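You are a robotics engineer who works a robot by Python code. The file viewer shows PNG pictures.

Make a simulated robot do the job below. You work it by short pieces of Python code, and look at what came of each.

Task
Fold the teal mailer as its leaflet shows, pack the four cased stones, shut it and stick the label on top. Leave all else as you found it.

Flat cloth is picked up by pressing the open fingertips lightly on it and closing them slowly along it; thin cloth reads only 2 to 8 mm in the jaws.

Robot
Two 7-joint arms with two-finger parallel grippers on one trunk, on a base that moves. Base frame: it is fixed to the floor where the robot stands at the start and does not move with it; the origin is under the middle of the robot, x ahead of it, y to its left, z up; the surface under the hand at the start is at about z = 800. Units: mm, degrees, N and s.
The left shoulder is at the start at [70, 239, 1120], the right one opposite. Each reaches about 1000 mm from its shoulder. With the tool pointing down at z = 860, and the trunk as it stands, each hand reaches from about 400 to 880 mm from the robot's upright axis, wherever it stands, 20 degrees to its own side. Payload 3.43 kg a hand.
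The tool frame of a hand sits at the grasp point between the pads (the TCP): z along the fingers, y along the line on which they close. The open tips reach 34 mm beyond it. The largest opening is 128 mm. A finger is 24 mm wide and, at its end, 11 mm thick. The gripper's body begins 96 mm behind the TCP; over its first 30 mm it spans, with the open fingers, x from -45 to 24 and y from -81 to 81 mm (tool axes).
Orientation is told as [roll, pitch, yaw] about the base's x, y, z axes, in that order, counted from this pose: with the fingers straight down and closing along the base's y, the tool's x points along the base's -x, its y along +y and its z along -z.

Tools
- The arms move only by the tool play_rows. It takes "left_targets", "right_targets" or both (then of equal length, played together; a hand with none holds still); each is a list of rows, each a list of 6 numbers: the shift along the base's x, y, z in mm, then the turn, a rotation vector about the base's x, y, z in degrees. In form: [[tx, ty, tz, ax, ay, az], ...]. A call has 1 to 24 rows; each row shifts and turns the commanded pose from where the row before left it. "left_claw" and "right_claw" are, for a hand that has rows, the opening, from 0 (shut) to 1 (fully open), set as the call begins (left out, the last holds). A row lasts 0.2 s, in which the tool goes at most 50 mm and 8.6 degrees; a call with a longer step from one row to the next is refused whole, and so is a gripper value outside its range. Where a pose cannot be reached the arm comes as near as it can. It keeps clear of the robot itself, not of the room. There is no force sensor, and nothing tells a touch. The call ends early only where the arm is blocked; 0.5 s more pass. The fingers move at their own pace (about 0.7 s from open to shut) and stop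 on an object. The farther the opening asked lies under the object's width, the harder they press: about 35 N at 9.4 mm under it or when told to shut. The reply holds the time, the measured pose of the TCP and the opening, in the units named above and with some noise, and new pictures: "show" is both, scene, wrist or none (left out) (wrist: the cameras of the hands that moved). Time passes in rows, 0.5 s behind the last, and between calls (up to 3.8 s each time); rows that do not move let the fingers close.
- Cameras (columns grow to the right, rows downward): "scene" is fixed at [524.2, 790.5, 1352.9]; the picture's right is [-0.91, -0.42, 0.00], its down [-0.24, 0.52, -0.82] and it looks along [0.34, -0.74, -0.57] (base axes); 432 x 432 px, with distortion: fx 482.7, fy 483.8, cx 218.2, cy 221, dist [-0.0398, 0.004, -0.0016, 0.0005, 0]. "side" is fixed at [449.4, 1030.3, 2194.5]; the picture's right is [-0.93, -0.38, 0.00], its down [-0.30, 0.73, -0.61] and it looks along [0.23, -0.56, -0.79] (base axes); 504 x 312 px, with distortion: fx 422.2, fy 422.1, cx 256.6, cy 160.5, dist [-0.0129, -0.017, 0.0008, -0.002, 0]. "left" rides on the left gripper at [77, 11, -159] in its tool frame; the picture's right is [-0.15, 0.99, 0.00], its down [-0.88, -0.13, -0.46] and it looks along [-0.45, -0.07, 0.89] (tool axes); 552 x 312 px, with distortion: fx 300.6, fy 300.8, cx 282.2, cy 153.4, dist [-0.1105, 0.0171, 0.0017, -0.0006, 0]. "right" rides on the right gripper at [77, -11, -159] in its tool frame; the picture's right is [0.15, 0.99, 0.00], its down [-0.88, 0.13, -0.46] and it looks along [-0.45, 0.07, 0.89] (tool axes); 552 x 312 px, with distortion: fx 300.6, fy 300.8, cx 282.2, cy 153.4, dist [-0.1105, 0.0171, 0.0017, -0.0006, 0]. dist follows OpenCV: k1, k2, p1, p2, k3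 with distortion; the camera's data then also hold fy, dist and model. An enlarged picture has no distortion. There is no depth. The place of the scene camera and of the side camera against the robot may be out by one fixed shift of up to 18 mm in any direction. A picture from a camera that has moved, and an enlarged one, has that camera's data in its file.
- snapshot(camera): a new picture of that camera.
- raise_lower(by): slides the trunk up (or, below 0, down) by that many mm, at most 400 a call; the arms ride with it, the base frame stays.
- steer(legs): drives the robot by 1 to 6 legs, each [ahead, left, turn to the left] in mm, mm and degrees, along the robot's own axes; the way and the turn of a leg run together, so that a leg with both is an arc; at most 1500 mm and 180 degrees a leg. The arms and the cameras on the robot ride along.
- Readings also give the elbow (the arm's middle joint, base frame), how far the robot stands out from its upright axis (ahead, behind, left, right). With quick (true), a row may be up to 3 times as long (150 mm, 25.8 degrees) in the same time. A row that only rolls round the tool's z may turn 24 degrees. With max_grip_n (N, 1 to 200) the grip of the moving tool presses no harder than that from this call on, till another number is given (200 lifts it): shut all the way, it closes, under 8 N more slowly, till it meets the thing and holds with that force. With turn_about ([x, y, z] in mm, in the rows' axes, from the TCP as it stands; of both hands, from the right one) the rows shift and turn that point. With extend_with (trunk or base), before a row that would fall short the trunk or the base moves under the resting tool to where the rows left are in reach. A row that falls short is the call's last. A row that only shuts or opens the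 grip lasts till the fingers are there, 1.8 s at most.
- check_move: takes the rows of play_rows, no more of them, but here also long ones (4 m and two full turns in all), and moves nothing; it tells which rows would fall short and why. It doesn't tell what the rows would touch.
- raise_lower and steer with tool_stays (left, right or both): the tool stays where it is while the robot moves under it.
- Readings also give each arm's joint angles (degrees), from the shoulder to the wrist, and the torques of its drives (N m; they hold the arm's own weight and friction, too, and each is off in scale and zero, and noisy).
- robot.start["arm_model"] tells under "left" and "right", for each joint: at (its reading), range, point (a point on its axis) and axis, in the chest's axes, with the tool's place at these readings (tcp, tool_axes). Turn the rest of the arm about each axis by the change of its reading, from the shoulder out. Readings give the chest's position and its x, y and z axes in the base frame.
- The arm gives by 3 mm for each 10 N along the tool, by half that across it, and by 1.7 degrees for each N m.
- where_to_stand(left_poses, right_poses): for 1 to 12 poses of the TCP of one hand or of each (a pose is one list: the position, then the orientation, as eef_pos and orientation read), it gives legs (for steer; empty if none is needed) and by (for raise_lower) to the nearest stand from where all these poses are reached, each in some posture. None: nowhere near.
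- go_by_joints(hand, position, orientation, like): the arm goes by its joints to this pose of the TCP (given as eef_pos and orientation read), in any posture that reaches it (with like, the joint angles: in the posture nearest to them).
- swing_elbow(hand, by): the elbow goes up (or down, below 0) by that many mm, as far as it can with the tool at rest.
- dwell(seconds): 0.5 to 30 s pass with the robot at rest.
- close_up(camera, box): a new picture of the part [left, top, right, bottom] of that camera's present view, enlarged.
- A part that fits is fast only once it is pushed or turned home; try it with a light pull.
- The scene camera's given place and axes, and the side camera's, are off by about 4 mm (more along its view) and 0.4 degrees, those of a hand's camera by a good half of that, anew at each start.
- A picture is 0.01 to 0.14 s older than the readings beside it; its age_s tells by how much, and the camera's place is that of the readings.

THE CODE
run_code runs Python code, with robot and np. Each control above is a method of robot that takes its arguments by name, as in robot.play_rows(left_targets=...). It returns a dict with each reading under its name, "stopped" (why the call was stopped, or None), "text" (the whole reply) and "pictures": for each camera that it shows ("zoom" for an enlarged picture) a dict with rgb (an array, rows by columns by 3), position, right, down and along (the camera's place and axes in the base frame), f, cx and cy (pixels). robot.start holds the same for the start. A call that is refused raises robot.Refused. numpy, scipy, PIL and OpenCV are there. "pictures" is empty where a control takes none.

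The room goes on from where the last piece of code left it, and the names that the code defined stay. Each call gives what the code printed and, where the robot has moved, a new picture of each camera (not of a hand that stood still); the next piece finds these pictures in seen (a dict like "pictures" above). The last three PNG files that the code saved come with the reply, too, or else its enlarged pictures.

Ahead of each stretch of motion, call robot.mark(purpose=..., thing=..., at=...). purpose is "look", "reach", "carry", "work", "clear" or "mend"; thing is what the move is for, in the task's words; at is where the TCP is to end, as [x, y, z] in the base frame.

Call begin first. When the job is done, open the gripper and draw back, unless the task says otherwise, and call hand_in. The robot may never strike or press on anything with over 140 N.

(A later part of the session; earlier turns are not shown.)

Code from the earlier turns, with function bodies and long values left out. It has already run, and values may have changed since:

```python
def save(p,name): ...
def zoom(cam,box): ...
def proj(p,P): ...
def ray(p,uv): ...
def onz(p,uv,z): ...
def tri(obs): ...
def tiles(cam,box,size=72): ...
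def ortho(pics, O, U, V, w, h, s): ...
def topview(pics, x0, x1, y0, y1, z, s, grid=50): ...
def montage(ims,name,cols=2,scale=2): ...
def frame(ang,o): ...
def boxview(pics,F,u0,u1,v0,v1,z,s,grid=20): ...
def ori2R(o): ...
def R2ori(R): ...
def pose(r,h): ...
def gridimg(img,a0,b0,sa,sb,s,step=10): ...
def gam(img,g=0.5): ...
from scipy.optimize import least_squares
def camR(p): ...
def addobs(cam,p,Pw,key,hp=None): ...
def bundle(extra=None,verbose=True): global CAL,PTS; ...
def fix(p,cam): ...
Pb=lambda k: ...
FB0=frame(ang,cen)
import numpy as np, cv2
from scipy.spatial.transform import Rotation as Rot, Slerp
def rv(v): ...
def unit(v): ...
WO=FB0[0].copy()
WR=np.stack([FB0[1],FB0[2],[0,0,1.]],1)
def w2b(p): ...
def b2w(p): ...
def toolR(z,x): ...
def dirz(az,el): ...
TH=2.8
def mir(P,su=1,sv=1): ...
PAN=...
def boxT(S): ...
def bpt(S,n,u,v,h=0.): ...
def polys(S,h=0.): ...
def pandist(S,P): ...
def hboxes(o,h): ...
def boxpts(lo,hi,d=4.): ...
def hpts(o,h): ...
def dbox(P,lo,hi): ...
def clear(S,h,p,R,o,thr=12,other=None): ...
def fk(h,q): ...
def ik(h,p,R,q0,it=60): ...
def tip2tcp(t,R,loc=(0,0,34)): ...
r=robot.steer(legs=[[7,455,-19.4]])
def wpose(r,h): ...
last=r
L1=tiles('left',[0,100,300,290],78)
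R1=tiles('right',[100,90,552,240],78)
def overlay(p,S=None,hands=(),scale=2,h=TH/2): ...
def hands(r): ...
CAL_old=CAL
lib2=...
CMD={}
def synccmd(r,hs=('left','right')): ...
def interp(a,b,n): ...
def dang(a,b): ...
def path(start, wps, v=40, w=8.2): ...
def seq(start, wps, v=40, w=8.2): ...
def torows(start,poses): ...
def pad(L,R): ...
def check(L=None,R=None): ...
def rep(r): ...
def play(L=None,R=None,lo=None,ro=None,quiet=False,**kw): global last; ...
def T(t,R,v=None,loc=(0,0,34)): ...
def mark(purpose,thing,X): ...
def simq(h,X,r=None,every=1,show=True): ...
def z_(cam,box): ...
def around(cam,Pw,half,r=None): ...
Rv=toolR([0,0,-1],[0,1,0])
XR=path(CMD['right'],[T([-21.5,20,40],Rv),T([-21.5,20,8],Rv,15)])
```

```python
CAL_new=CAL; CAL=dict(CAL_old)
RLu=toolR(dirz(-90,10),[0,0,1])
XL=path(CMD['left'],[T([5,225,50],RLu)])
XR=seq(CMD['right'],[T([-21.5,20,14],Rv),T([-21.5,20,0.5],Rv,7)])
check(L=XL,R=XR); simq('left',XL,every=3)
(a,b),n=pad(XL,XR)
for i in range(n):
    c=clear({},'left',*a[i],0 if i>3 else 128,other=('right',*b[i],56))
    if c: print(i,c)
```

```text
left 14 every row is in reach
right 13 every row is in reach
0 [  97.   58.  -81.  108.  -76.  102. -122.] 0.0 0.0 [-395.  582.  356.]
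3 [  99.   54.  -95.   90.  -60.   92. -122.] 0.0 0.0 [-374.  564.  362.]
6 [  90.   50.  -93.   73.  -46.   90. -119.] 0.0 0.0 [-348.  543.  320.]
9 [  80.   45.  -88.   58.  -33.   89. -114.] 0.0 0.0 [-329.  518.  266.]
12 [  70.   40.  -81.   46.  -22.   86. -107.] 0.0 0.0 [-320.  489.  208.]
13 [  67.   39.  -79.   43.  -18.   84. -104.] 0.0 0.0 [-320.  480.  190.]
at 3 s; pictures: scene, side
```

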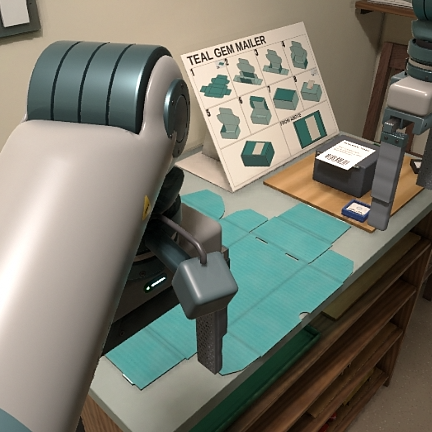

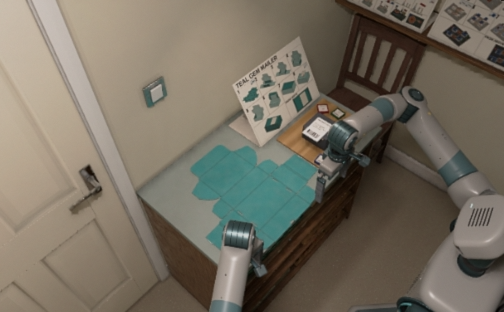

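```python
XR=seq(CMD['right'],[T([-21.5,20,30],Rv),T([-21.5,20,10],Rv,12)])
mark('reach','teal mailer',XR)
r=play(XL,XR,lo=0,ro=56)
print(r['right_joint torques'])
q=robot.snapshot(camera='scene'); print(q.keys(), q['text'])
montage([overlay(around('scene',[-21,20,10],50),{},hands(r),1),overlay(around('scene',[5,225,50],60),{},hands(r),1)],'a.png',2,2)
```

```text
left tip [  4.4 225.2  49.2] err [-0.6  0.2 -0.8] rot [-0.   0.2  0.1] open 0.2 q [62, 39, -64, 47, -30, 84, -98] elb [-333.  489.  168.]
right tip [-21.4  20.6  11.7] err [0.2 0.5 1.7] rot [ 0.2  0.3 -0.1] open 56.3 q [88, 7, -93, 67, -90, 86, -30] elb [-220. -254.  305.]
t 7.0 stopped None chest [-713.    3.  318.]
[28.88, 3.64, 8.07, 1.24, -0.2, -0.11, 0.1]
dict_keys(['stopped', 'text', 'taken', 'pictures']) taken
at 7 s; pictures: scene, right, left, side, a.png
```

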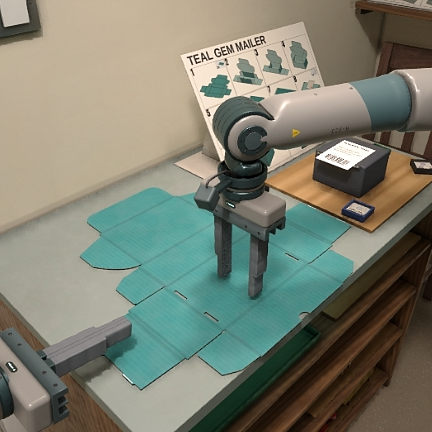

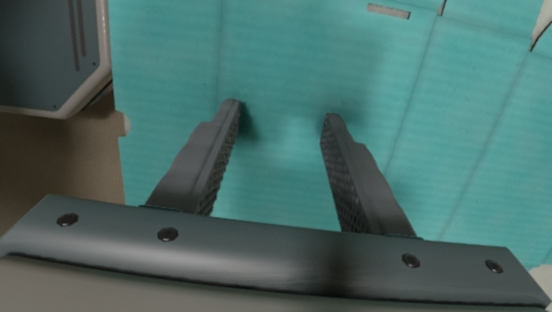

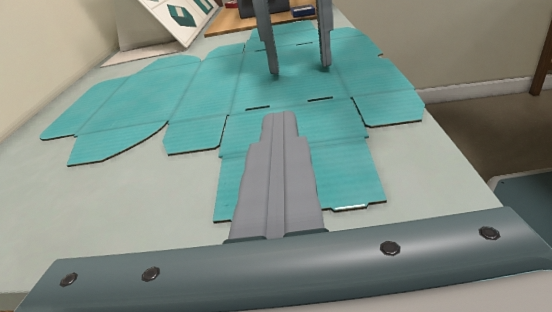

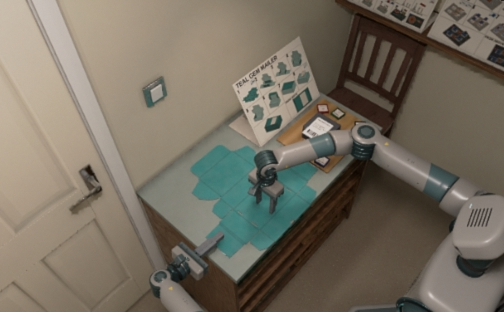

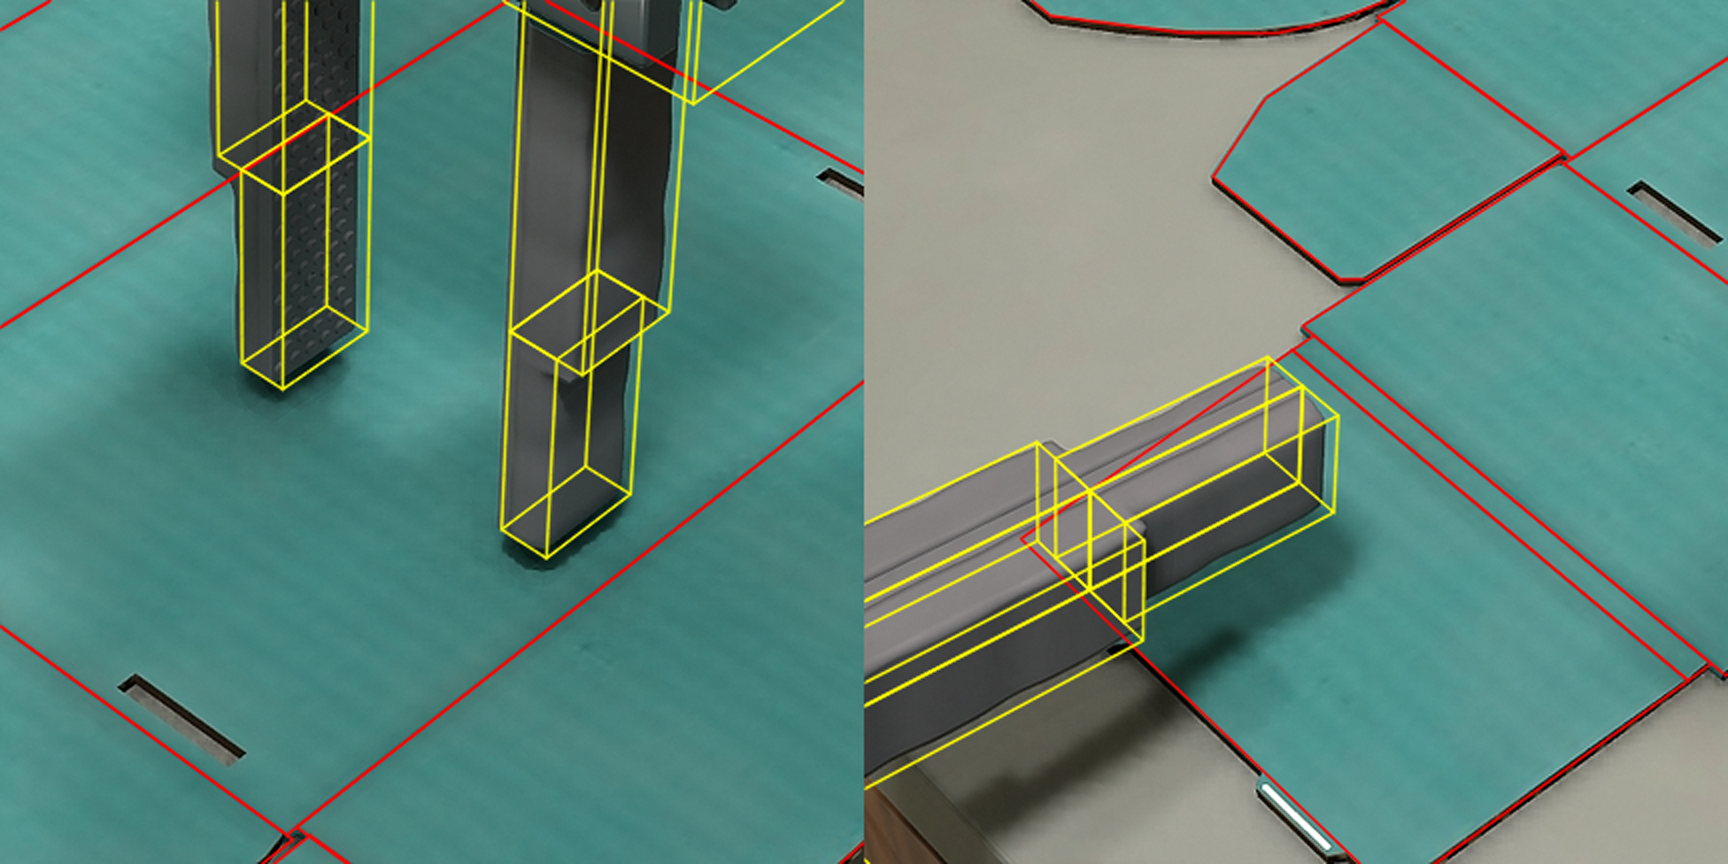

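```python
def force(h,r1,r0):
    P,Q,ax,pt=fk(h,r1[h+'_joint angles']); tip=P+Q[:,2]*34
    J=np.cross(ax,tip-pt)/1000; d=np.array(r1[h+'_joint torques'])-np.array(r0[h+'_joint torques'])
    wts=np.array([1,1,1.5,1.5,4,4,4.])
    F=np.linalg.lstsq(J*wts[:,None],d*wts,rcond=None)[0]
    return (WR.T@np.array(r1['chest axes']).T@F).round(1)
rfree=r
XR=seq(CMD['right'],[T([-21.5,20,-1.5],Rv,6)])
mark('work','teal mailer',XR)
r=play(None,XR); print(r['right_joint torques'],force('right',r,rfree))
```

```text
left tip [  4.  225.1  49.7] err [-1.1  0.1 -0.3] rot [-0.   0.1  0.2] open 0.2 q [62, 39, -64, 47, -30, 84, -99] elb [-333.  489.  168.]
right tip [-21.5  20.9   3.7] err [0.  0.8 5.2] rot [ 0.1  0.1 -0.1] open 56.3 q [88, 7, -93, 67, -91, 86, -30] elb [-222. -257.  302.]
t 7.8 stopped None chest [-715.    3.  320.]
[25.17, 2.81, 6.33, 1.2, 0.01, -0.29, 0.14] [-0.2  1.  -5.9]
at 8 s; pictures: scene, right, side
```

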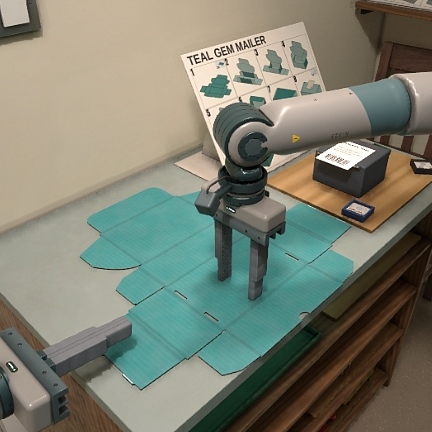

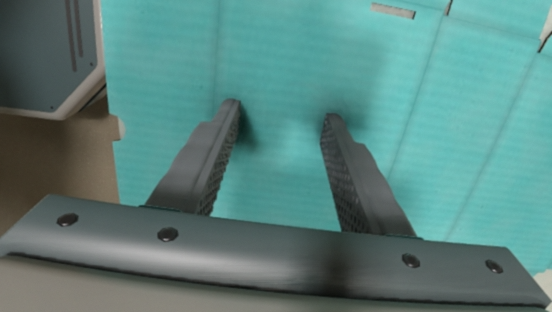

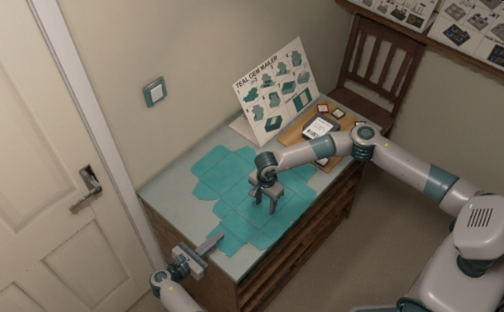

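```python
XR=seq(CMD['right'],[T([-21.5-54,20+14,-1.5],Rv,14)])
XA=[T([-21.5-108,20+25,-1.5],Rv)]
mark('carry','teal mailer',XA)
r=play(None,XR); print(force('right',r,rfree))
S={'u':-54,'v':14}
save(overlay(z_('scene',[70,170,370,432]),S,(),3),'a.png')
```

```text
left tip [  4.2 225.2  49.1] err [-0.8  0.2 -0.9] rot [-0.   0.2  0. ] open 0.2 q [62, 39, -64, 47, -30, 84, -99] elb [-332.  488.  165.]
right tip [-73.   34.8   2.1] err [2.4 0.9 3.6] rot [-0.1 -0.2 -0.1] open 55.5 q [88, 9, -93, 79, -92, 86, -20] elb [-220. -271.  302.]
t 9.0 stopped None chest [-715.    2.  320.]
[-4.1  1.7 -8.9]
at 9 s; pictures: scene, right, side, a.png
```

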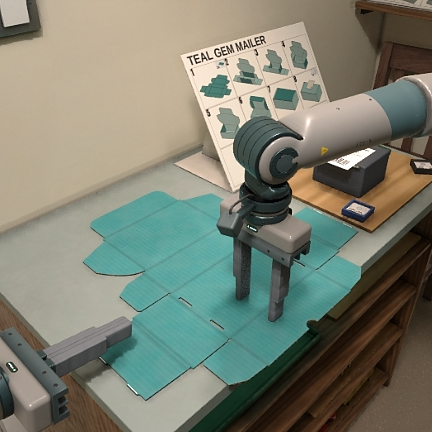

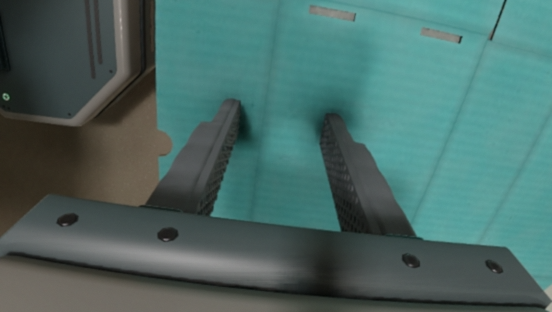

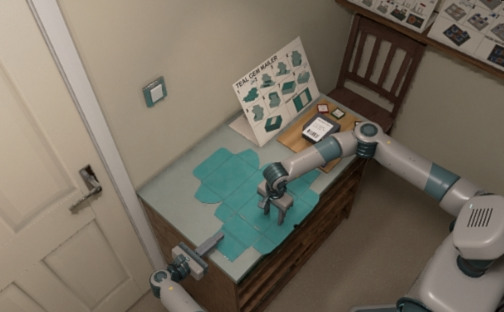

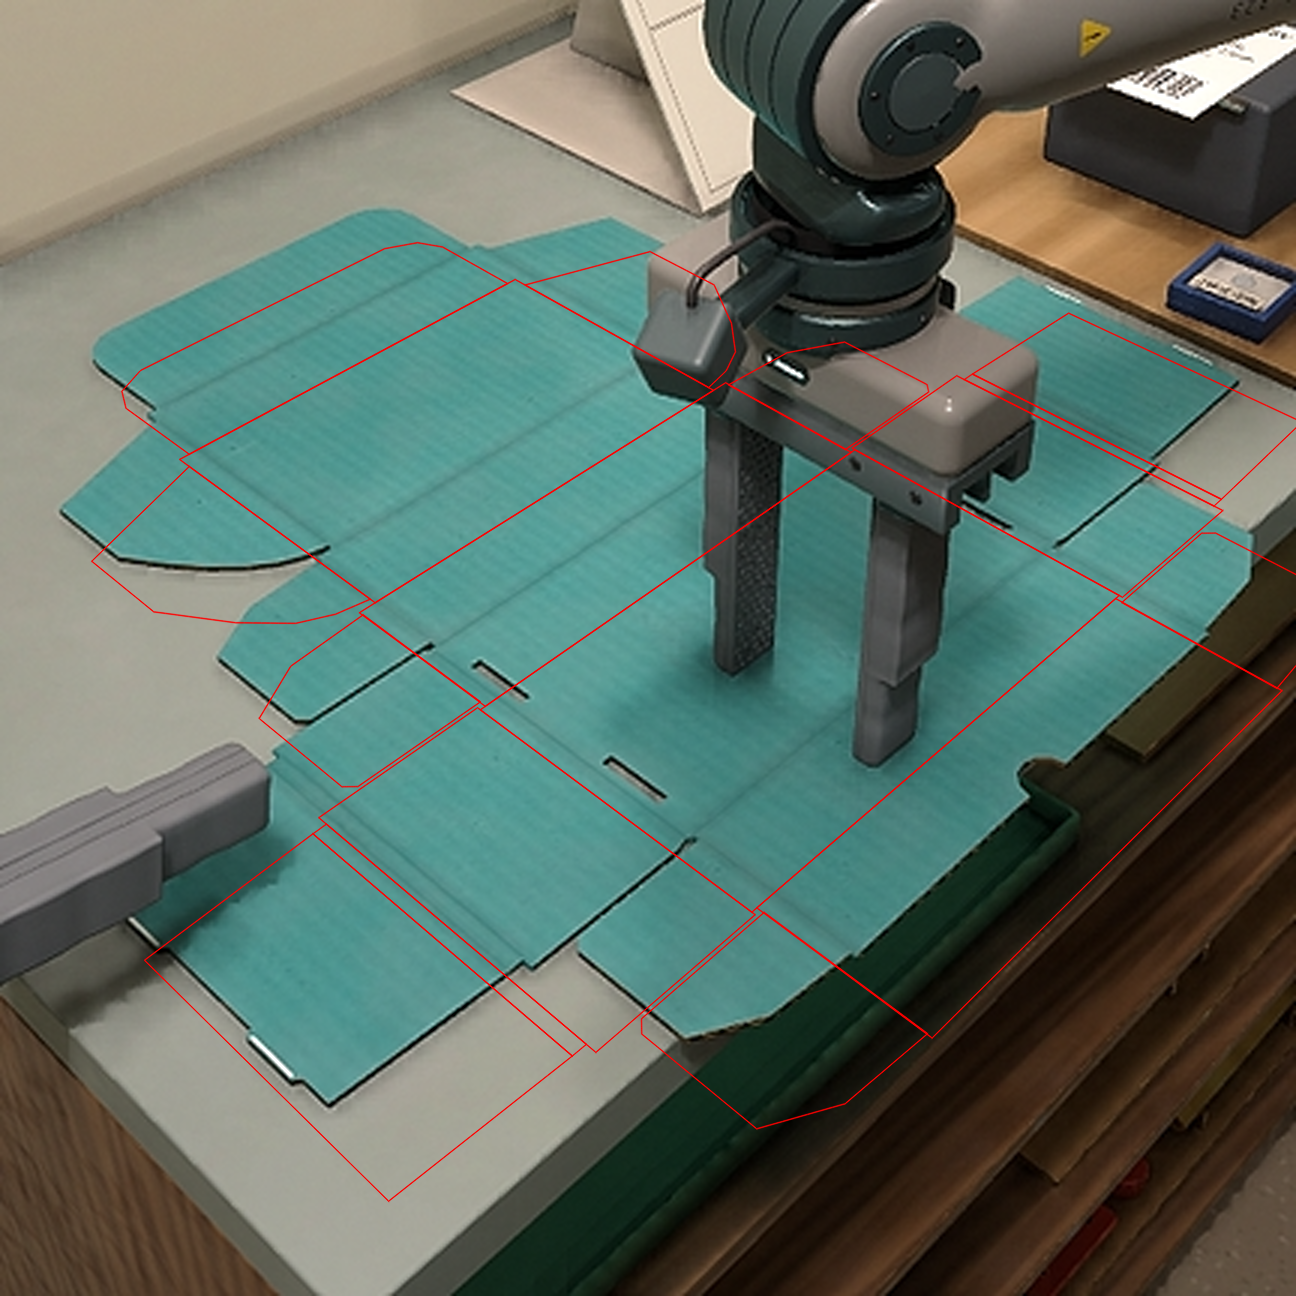

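```python
def fitS(S0,free,obs,prior=None):
    def res(x):
        S=dict(S0); S.update(zip(free,x)); r=[]
        for p,uv,n,U,V,h in obs:
            P=w2b(bpt(S,n,U,V,h)); d=ray(p,uv); w=P-p['position']; r+=list(np.cross(w,d))
        r+=[(x[i]-S0.get(k,0))*0.01 for i,k in enumerate(free)]
        return np.array(r)
    s=least_squares(res,[S0.get(k,0) for k in free]); S=dict(S0); S.update(zip(free,[round(float(a),1) for a in s.x]))
    print({k:S[k] for k in free},'res',np.linalg.norm(s.fun[:3*len(obs)].reshape(-1,3),axis=1).round(1)); return S
WO[2]=800.
pz=z_('scene',[70,170,370,432]); f=lambda c,r_:((c+.5)/3-.5,(r_+.5)/3-.5)
S=fitS({'u':-15,'v':4},['u','v','yaw'],[(pz,f(331,1100),'iL',-61.2,260,1.4),(pz,f(532,966),'oL',-68.5,182.7,1.4),(pz,f(61,511),'dL',241,161.5,1.4),(pz,f(1238,381),'iR',-61.2,-260,1.4),(pz,f(610,218),'dR',241,-161.5,1.4),(pz,f(219,657),'eBL',122,168,1.4)])
for az in(-30,):
  for sg in(1,-1):
    z=dirz(az,0); Rp=toolR(z,sg*np.cross([0,0,1],z))
    XL=path(CMD['left'],[T([-120,240,60],interp(CMD['left'],(np.zeros(3),Rp),2)[0][1]),T([-190,90,3],Rp),T([-146,60,2],Rp),T([-240,80,2],Rp)])
    print(az,sg,Rp[:,0]); check(L=XL); simq('left',XL,every=3)
```

```text
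{'u': -17.2, 'v': 5.3, 'yaw': -0.1} res [1.  0.5 0.9 0.8 0.4 0.4]
-30 1 [ 0.5   0.87 -0.  ]
left 18 every row is in reach
0 [ 58.  43. -63.  54. -25.  78. -94.] 0.0 0.0 [-358.  509.  154.]
3 [ 43.  54. -58.  78. -12.  58. -83.] 0.0 0.0 [-450.  572.  132.]
6 [ 26.  63. -50.  98.   5.  40. -83.] 0.0 0.0 [-536.  610.  131.]
9 [  6.  54. -36. 115.  20.  15. -90.] 0.0 0.0 [-593.  577.   57.]
12 [ -9.  30. -22. 127.  20. -12. -92.] 0.0 0.0 [-682.  445.  -57.]
15 [ -9.  17. -22. 127.  13. -22. -90.] 0.0 0.0 [-684.  356.  -93.]
17 [-20.  20. -21. 135.   9. -18. -89.] 0.0 0.0 [-761.  377.  -72.]
-30 -1 [-0.5  -0.87  0.  ]
left 16 every row is in reach
0 [  59.   46.  -63.   61.  -32.   73. -101.] 0.0 0.0 [-368.  527.  165.]
3 [  46.   62.  -57.   96.  -41.   42. -107.] 0.0 0.0 [-475.  607.  177.]
6 [  38.   72.  -61.  119.  -63.    9. -106.] 0.0 0.0 [-537.  639.  202.]
9 [  63.   62. -109.  131.  -52.  -41. -143.] 0.0 0.0 [-454.  606.  206.]
12 [  59.   44. -117.  128.  -58.  -70. -159.] 0.0 0.0 [-375.  517.  138.]
15 [  53.   46. -120.  135.  -64.  -76. -165.] 0.0 0.0 [-404.  527.  113.]
at 9 s; pictures: scene, side, 181_zoom.png
```

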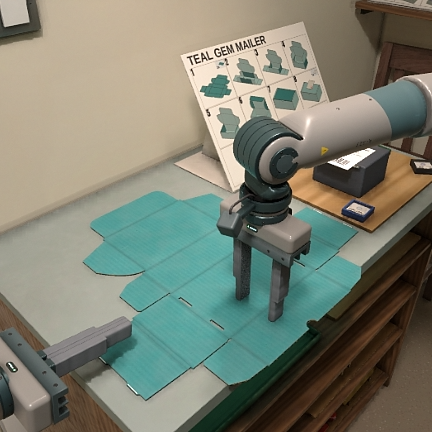

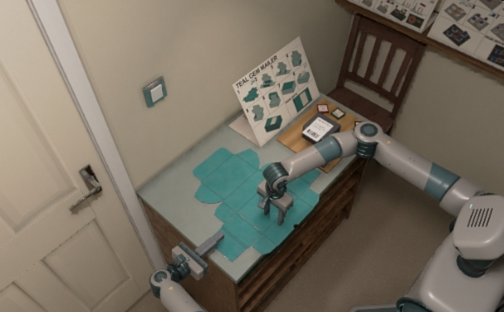

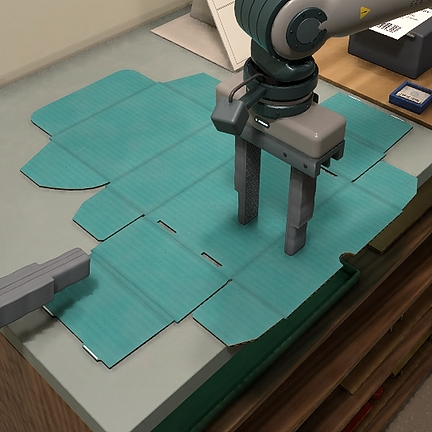

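```python
z=dirz(-30,0); Rp=toolR(z,np.cross([0,0,1],z))
Rm=interp(CMD['left'],(np.zeros(3),Rp),5)[1][1]
XL=path(CMD['left'],[T([-120,215,55],Rm),T([-185,95,6],Rp),T([-168,72,2.5],Rp,20)])+seq(T([-168,72,2.5],Rp),[T([-146.5,60,2.5],Rp,13)])
XR=seq(CMD['right'],[T([-74,34,10],Rv,12),T([-81,45,10],Rv)])
check(XL,XR)
(a,b),n=pad(XL,XR)
for i in range(n):
    c=clear(S,'left',*a[i],30,other=('right',*b[i],40))
    if c: print(i,c)
```

```text
left 17 every row is in reach
right 2 every row is in reach
6 [('fin-', 'table', 10.5)]
7 [('tip-', 'eFL', 11.7)]
8 [('tip-', 'eFL', 4.7), ('tip-', 'table', 9.7)]
9 [('tip-', 'eFL', -1.0), ('tip-', 'table', 10.1)]
10 [('tip-', 'eFL', -1.3)]
11 [('tip-', 'eFL', 6.7)]
16 [('tip-', 'table', 3.5)]
at 9 s; pictures: scene, side
```

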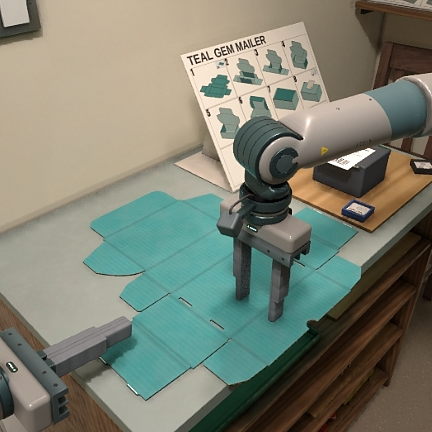

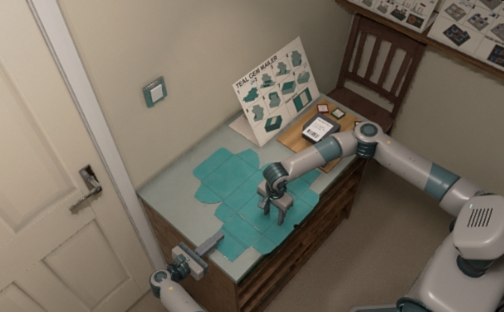

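```python
Rm=interp(CMD['left'],(np.zeros(3),Rp),2)[0][1]
XL=path(CMD['left'],[T([-165,195,55],Rm),T([-200,105,10],Rp),T([-175,76,3],Rp,25)])+seq(T([-175,76,3],Rp),[T([-146.5,60,3],Rp,13)])
(a,b),n=pad(XL,XR); bad=False
for i in range(n):
    c=clear(S,'left',*a[i],30,other=('right',*b[i],40))
    if c: print(i,c); bad|=min(x[2] for x in c)<3
check(XL,XR)
if not bad:
    mark('reach','teal mailer',XL)
    r=play(XL,XR,lo=30,ro=40)
    montage([overlay(around('scene',[-146,60,3],45),S,hands(r),1),z_('left',[170,70,400,200])],'a.png',2,2)
```

```text
17 [('tip-', 'table', 3.5)]
left 18 every row is in reach
right 2 every row is in reach
left tip [-149.9   61.8    4.8] err [-3.4  1.7  1.8] rot [-0.1  0.   0.2] open 30.2 q [-8, 14, -20, 126, 18, -23, -96] elb [-677.  337.  -96.]
right tip [-79.5  46.   10.2] err [1.4 1.  0.2] rot [-0.1 -0.1 -0.1] open 39.6 q [88, 8, -93, 79, -91, 86, -18] elb [-223. -264.  306.]
t 13.5 stopped None chest [-716.    2.  320.]
at 14 s; pictures: scene, right, left, side
```

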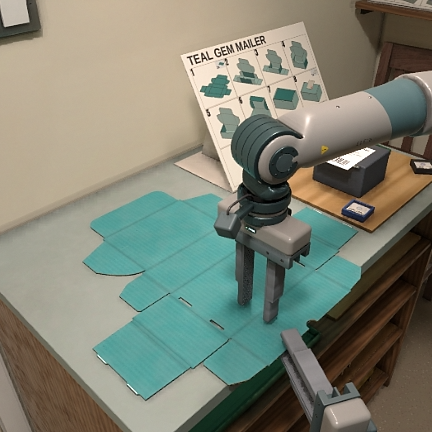

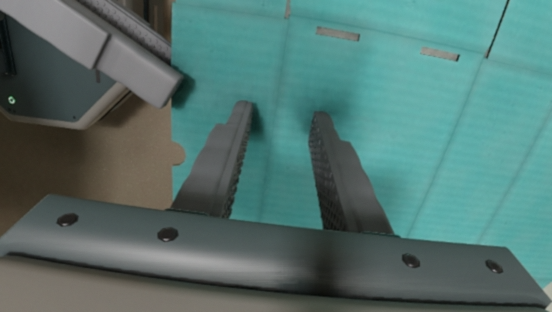

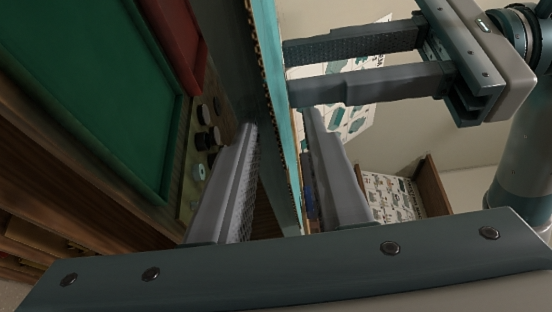

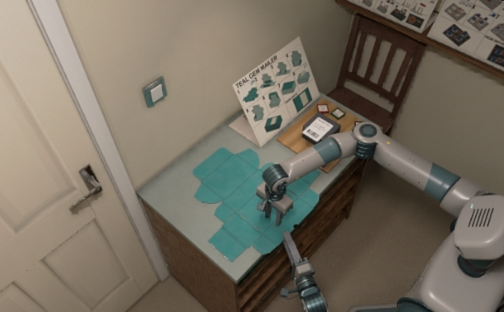

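```python
import os; print(os.path.getmtime('a.png'))
zl=z_('left',[190,80,360,176])
montage([overlay(around('scene',[-146,60,3],45),S,hands(r),1),overlay(zl,S,hands(r)[:1],1)],'m1.png',2,1.7)
print(b2w(zl['position']),b2w(seen['left']['position']), zl['position']-r['left_eef_pos'])
```

```text
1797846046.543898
[-278.95  225.36   15.66] [-279.1   223.64   15.9 ] [-45.19 171.37  10.86]
at 14 s; pictures: m1.png
```

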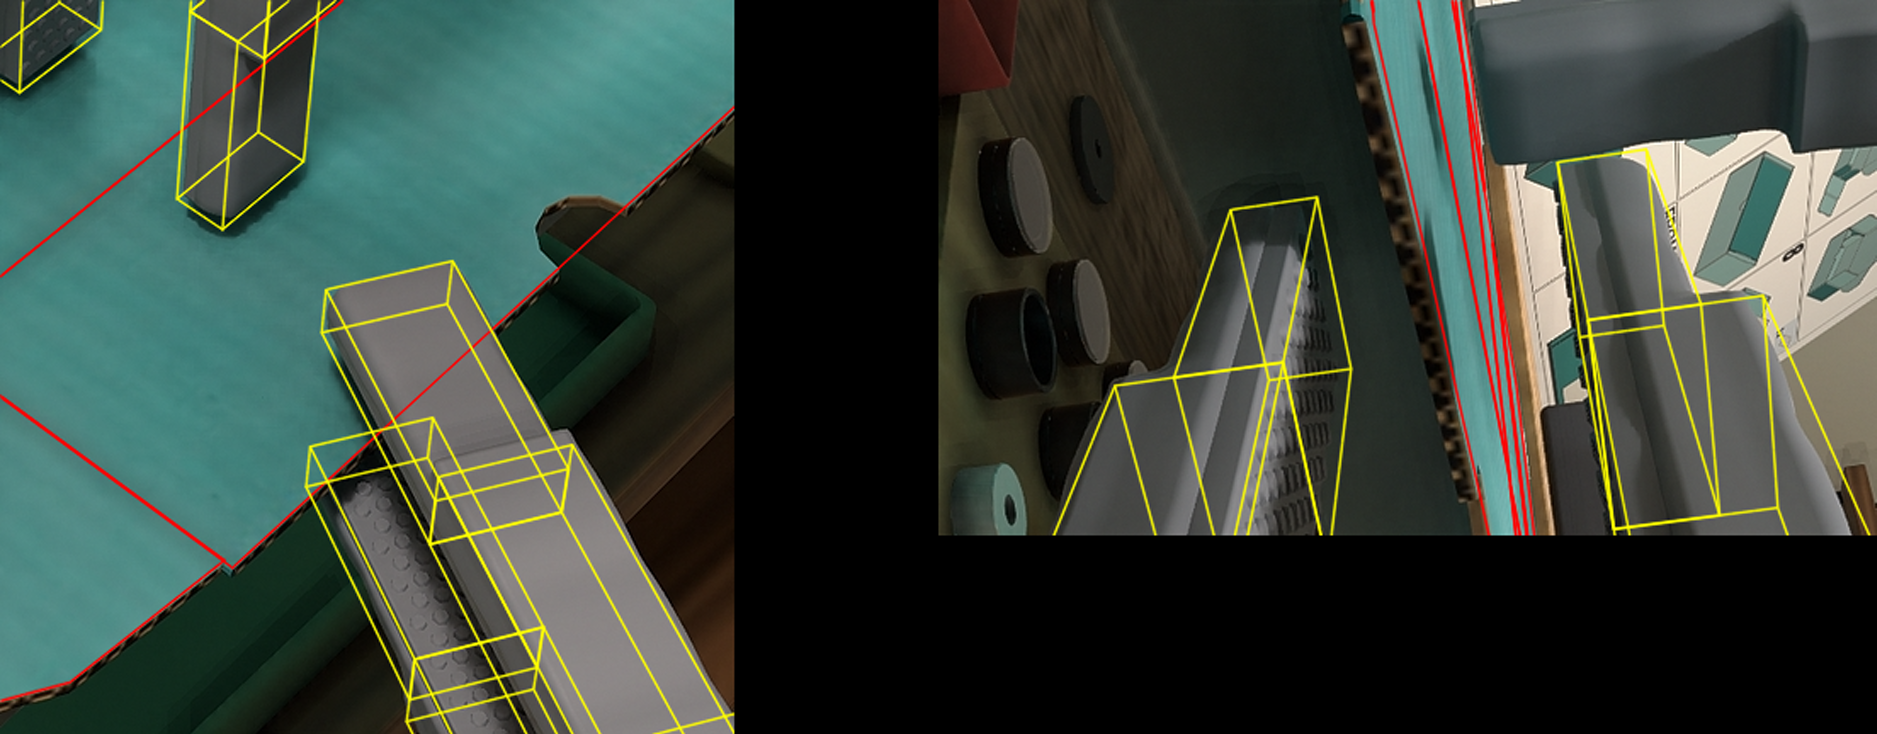

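```python
XL=seq(CMD['left'],[T([-144,59,0.5],Rp)]*1)+[T([-144,59,0.5],Rp)]*4
mark('reach','teal mailer',XL)
r=play(XL,None,lo=0,max_grip_n=20)
if r['left_opening']>0.8:
    XL=seq(CMD['left'],[T([-144-91,59+20,0.5],Rp,23)])
    mark('carry','teal mailer',XL)
    r=play(XL,None)
    S={'u':-108,'v':25}
    pz=z_('scene',[100,170,432,432]); save(overlay(pz,S,(),3),'m2.png')
```

```text
left tip [-146.    61.5    1. ] err [-2.   2.4  0.5] rot [-0.2  0.1  0.2] open 2.6 q [-7, 14, -21, 125, 18, -23, -96] elb [-672.  335.  -97.]
right tip [-79.5  46.   10.3] err [1.4 1.  0.3] rot [-0.1 -0.1 -0.1] open 39.6 q [88, 8, -93, 79, -91, 86, -18] elb [-222. -262.  305.]
t 14.8 stopped None chest [-716.    2.  320.]
left tip [-237.    81.1    0.8] err [-2.1  2.   0.3] rot [-0.1  0.   0.2] open 2.6 q [-21, 18, -19, 135, 17, -19, -97] elb [-766.  359.  -75.]
right tip [-79.5  46.   10.2] err [1.4 1.  0.2] rot [-0.1 -0.1 -0.1] open 39.6 q [88, 8, -93, 79, -91, 86, -18] elb [-220. -263.  305.]
t 16.4 stopped None chest [-716.    2.  320.]
at 16 s; pictures: scene, left, side, m2.png
```

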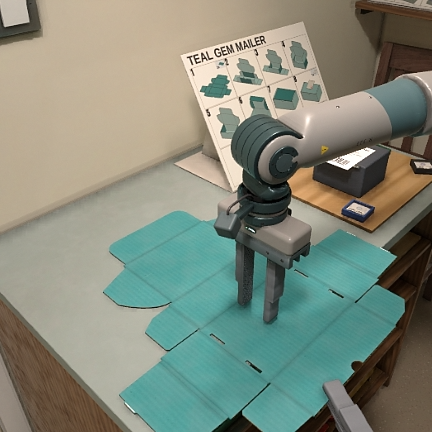

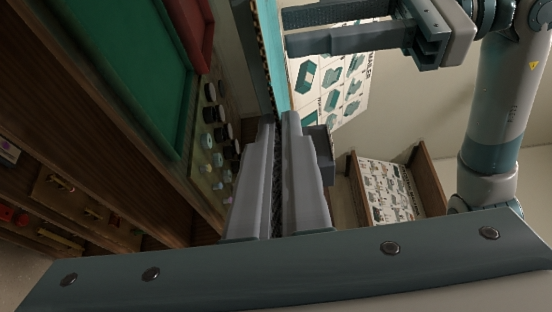

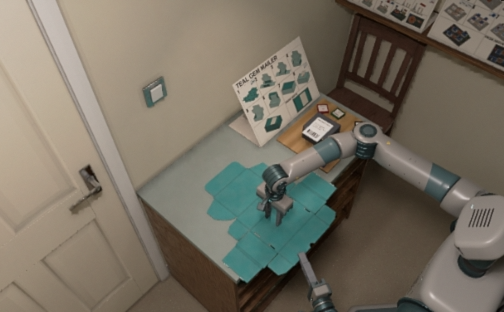

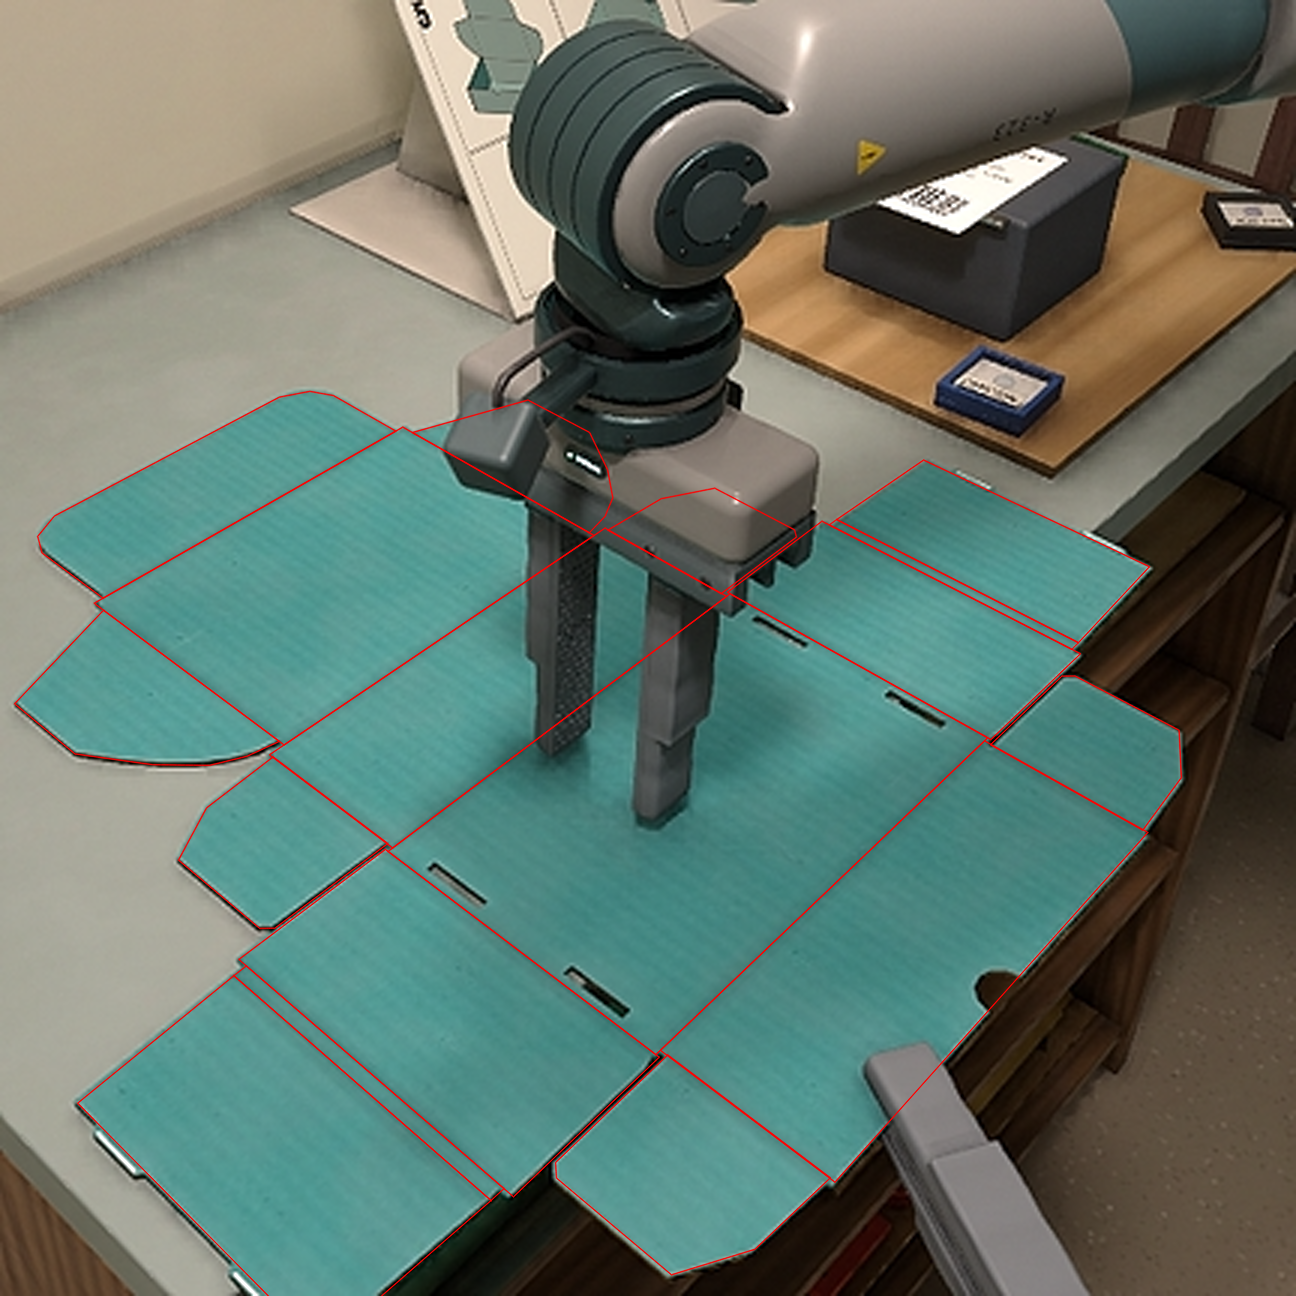

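```python
S={'u':-108,'v':25.5}
def rounded(o,n):
    # finger surface points with the back of the tip rounded
    P=np.vstack([hpts(o,'left')['tip'+n],hpts(o,'left')['fin'+n]]).copy(); y=np.abs(P[:,1])-o/2
    k=(y>7)&(P[:,2]>30); d=np.stack([y[k]-7,P[k,2]-30],1); d*=np.minimum(1,4/np.linalg.norm(d,axis=1))[:,None]
    P[k,1]=np.sign(P[k,1])*(o/2+7+d[:,0]); P[k,2]=30+d[:,1]; return P
def touch(S,n,R,o,U,V,ref,fingers='+-',side=-1,gap=0,only_tip=False):
    Rn,t=boxT(S)[n]; nrm=Rn[:,2]*side; c=Rn@np.array([U,V,side*TH/2])+t
    p=c-R@np.array(ref,float); P=np.vstack([rounded(o,f) for f in fingers])
    if only_tip: P=P[P[:,2]>10]
    Q=P@R.T+p; q=(Q-t)@Rn; poly=np.array(PAN[n][3],np.float32)
    ins=np.array([cv2.pointPolygonTest(poly,(float(a),float(b)),False)>=0 for a,b in q[:,:2]])
    d=((Q[ins]-c)@nrm).min() if ins.any() else 0
    return (p+nrm*(gap-d),R)
OFF={'left':np.array([-2,2,0.3]),'right':np.array([1.2,1,0.5])}
def comp(h,X): return [(x[0]-OFF[h],)+tuple(x[1:]) for x in X]
def Fpose(th,gap=0): return touch(dict(S,F=th),'F',Rp,40,-67-54,55,(12,-20,34),'-',gap=gap)
XR=seq(CMD['right'],[T([-81,45,-2],Rv,7)])
mark('work','teal mailer',XR)
r=play(None,XR)
W1=comp('left',[Fpose(a) for a in range(0,121,10)])
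XL=[T([-235,79,8],Rp)]+[W1[0]]+path(W1[0],W1[1:],v=10)
for th,x in zip(range(0,121,10),W1): print(th,(x[0]+x[1][:,2]*34).round(0),clear(dict(S,F=th),'left',*x,40,thr=6,other=('right',*CMD['right'],40)))
check(XL)
```

```text
left tip [-237.2   81.1    0.9] err [-2.2  2.   0.4] rot [-0.1  0.   0.2] open 2.6 q [-21, 18, -19, 135, 17, -18, -97] elb [-766.  359.  -75.]
right tip [-80.1  46.    2.7] err [0.8 1.  4.7] rot [-0.1 -0.2 -0.1] open 39.6 q [88, 8, -93, 79, -92, 86, -18] elb [-222. -264.  301.]
t 17.1 stopped None chest [-717.    1.  319.]
0 [-233.   68.   20.] [('tip-', 'F', 0.3)]
10 [-232.   68.   29.] [('tip-', 'F', -0.1)]
20 [-230.   68.   38.] [('tip-', 'F', -0.4)]
30 [-226.   68.   47.] [('tip-', 'F', -0.7)]
40 [-221.   68.   55.] [('tip-', 'F', -1.1)]
50 [-215.   68.   62.] [('tip-', 'F', -1.3)]
60 [-207.   68.   67.] [('tip-', 'F', -1.2)]
70 [-199.   68.   71.] [('tip-', 'F', -1.0)]
80 [-190.   68.   74.] [('tip-', 'F', -1.4)]
90 [-180.   68.   75.] [('tip-', 'F', -0.8)]
100 [-172.   68.   75.] [('tip-', 'F', -1.2)]
110 [-164.   68.   73.] [('tip-', 'F', -1.2)]
120 [-157.   68.   71.] [('tip-', 'F', -1.1)]
left 13 every row is in reach
at 17 s; pictures: scene, right, side
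```

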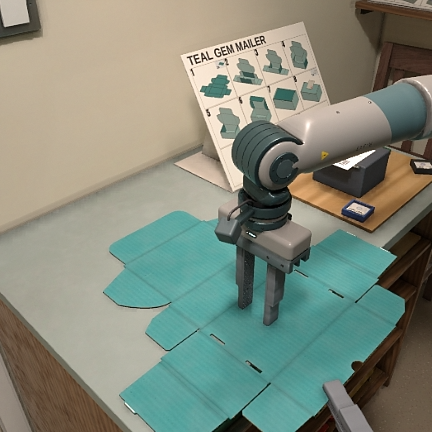

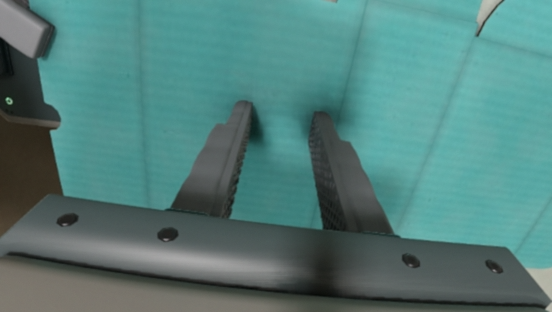

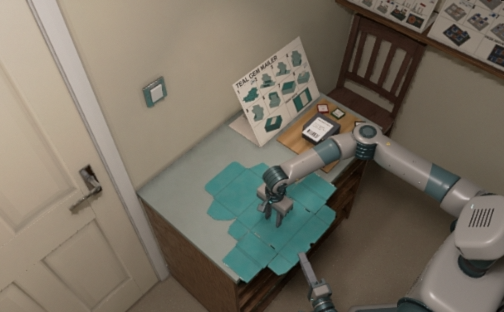

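```python
def Fpose(th,gap=0): return touch(dict(S,F=th),'F',Rp,40,-67-55,64,(12,-20,34),'-',gap=gap)
W1=comp('left',[Fpose(a) for a in range(0,121,10)])
XL=[T([-234,78,8],Rp)]+[W1[0]]+path(W1[0],W1[1:],v=11)
l0=last
mark('work','teal mailer front wall',XL)
r=play(XL,None,lo=40); print(force('left',r,l0))
pz=z_('scene',[150,170,432,432]); save(overlay(pz,dict(S,F=120),(),3),'m1.png')
```

```text
left tip [-160.3   79.5   73. ] err [-4.   2.4  1.7] rot [-0.2  0.3 -0.1] open 39.9 q [-5, 15, -17, 137, 20, -36, -93] elb [-661.  340. -101.]
right tip [-79.1  46.    4. ] err [1.8 1.  6. ] rot [-0.  -0.2 -0.2] open 39.3 q [88, 8, -93, 79, -92, 86, -18] elb [-222. -263.  302.]
t 20.1 stopped None chest [-717.    2.  319.]
[19.2 -5.1  2.4]
at 20 s; pictures: scene, left, side, m1.png
```

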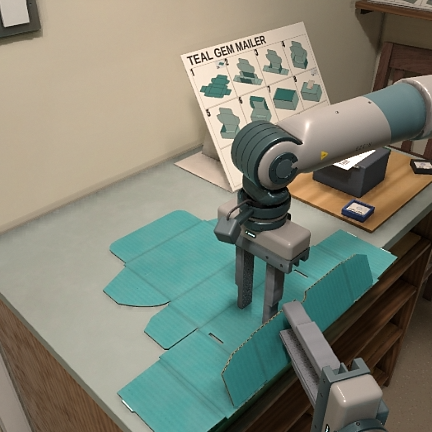

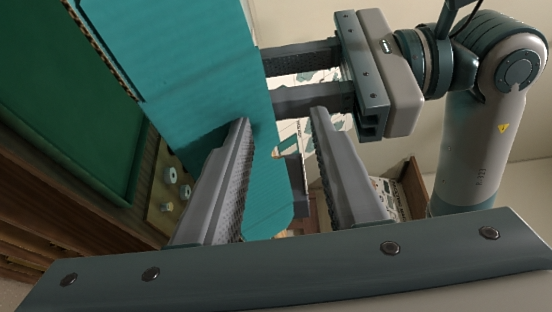

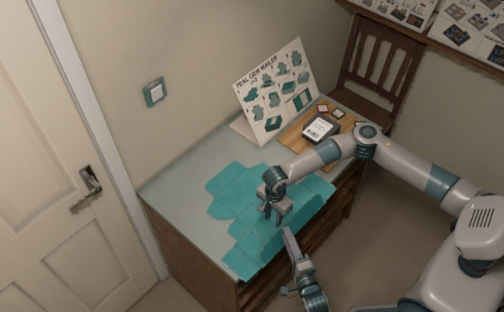

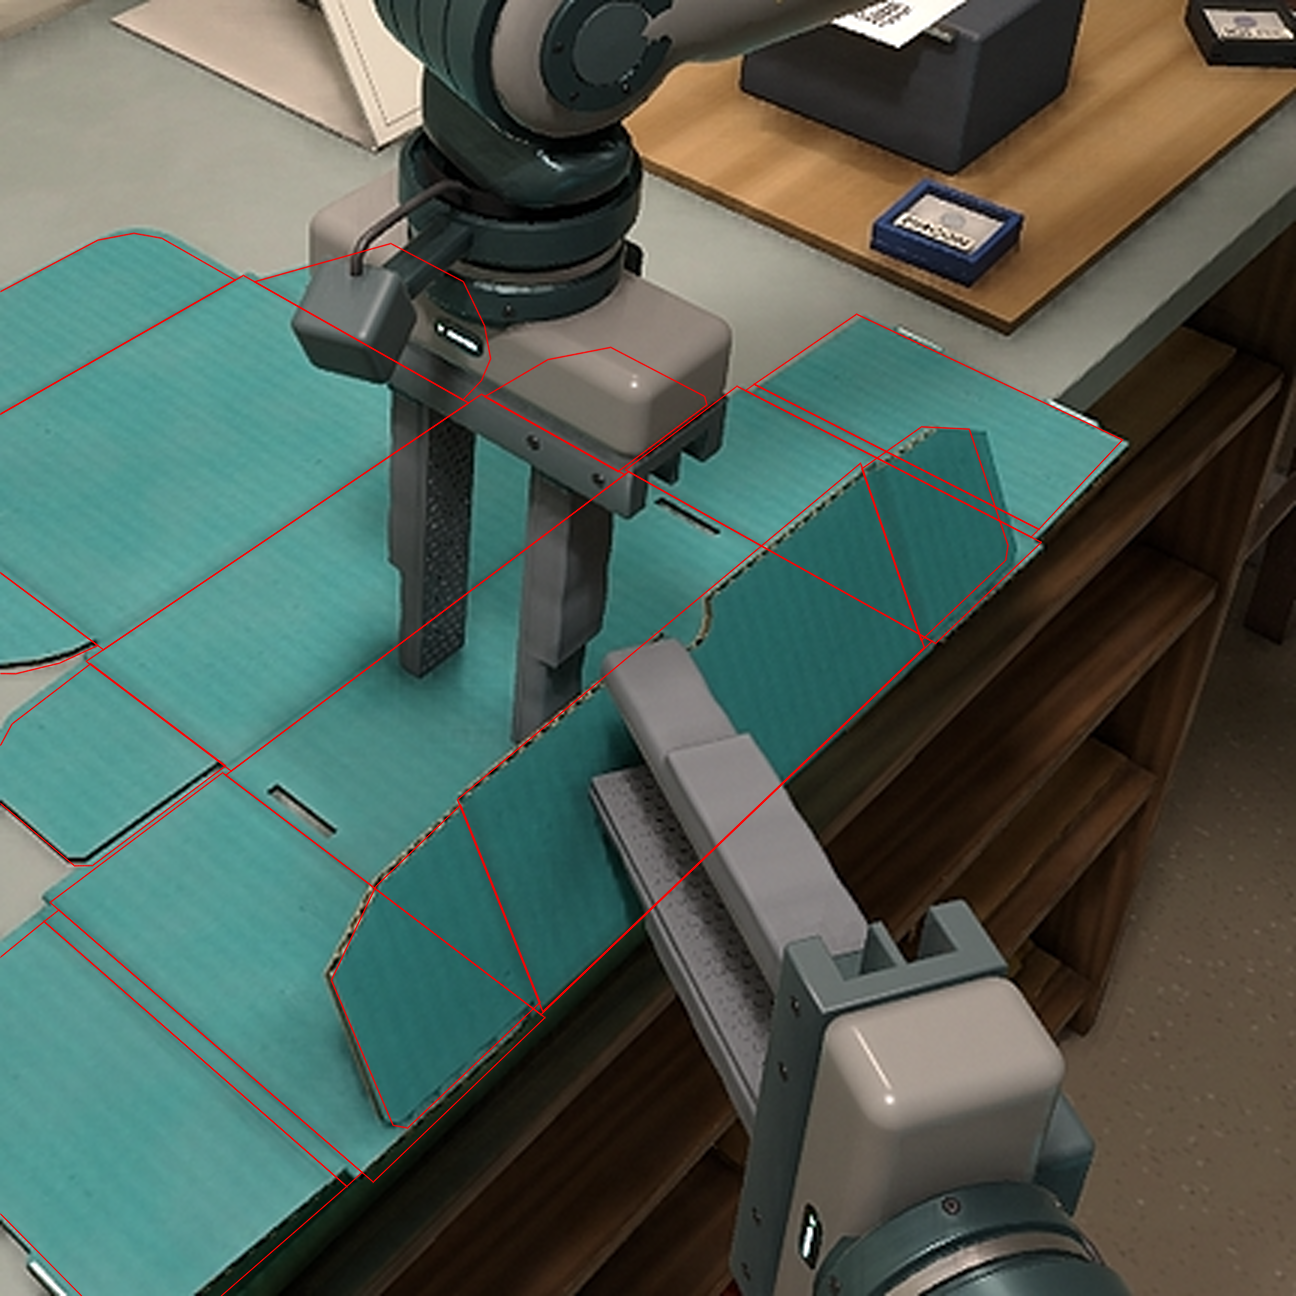

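```python
W1=comp('left',[Fpose(a) for a in (105,90,75)])
XL=path(CMD['left'],W1,v=15)
l0=last
r=play(XL,None); print(force('left',l0,r))
pz=z_('scene',[150,170,432,432]); save(overlay(pz,dict(S,F=80),(),3),'m1.png')
```

```text
left tip [-196.6   79.5   74.5] err [-2.1  2.3  0.7] rot [0.  0.2 0.2] open 39.9 q [-11, 14, -17, 141, 18, -36, -94] elb [-697.  341.  -93.]
right tip [-79.1  46.    3.9] err [1.8 1.  5.9] rot [-0.  -0.2 -0.2] open 39.3 q [88, 8, -93, 79, -92, 86, -18] elb [-222. -263.  302.]
t 21.2 stopped None chest [-717.    2.  319.]
[11.9 -2.5  0.8]
at 21 s; pictures: scene, left, side, m1.png
```

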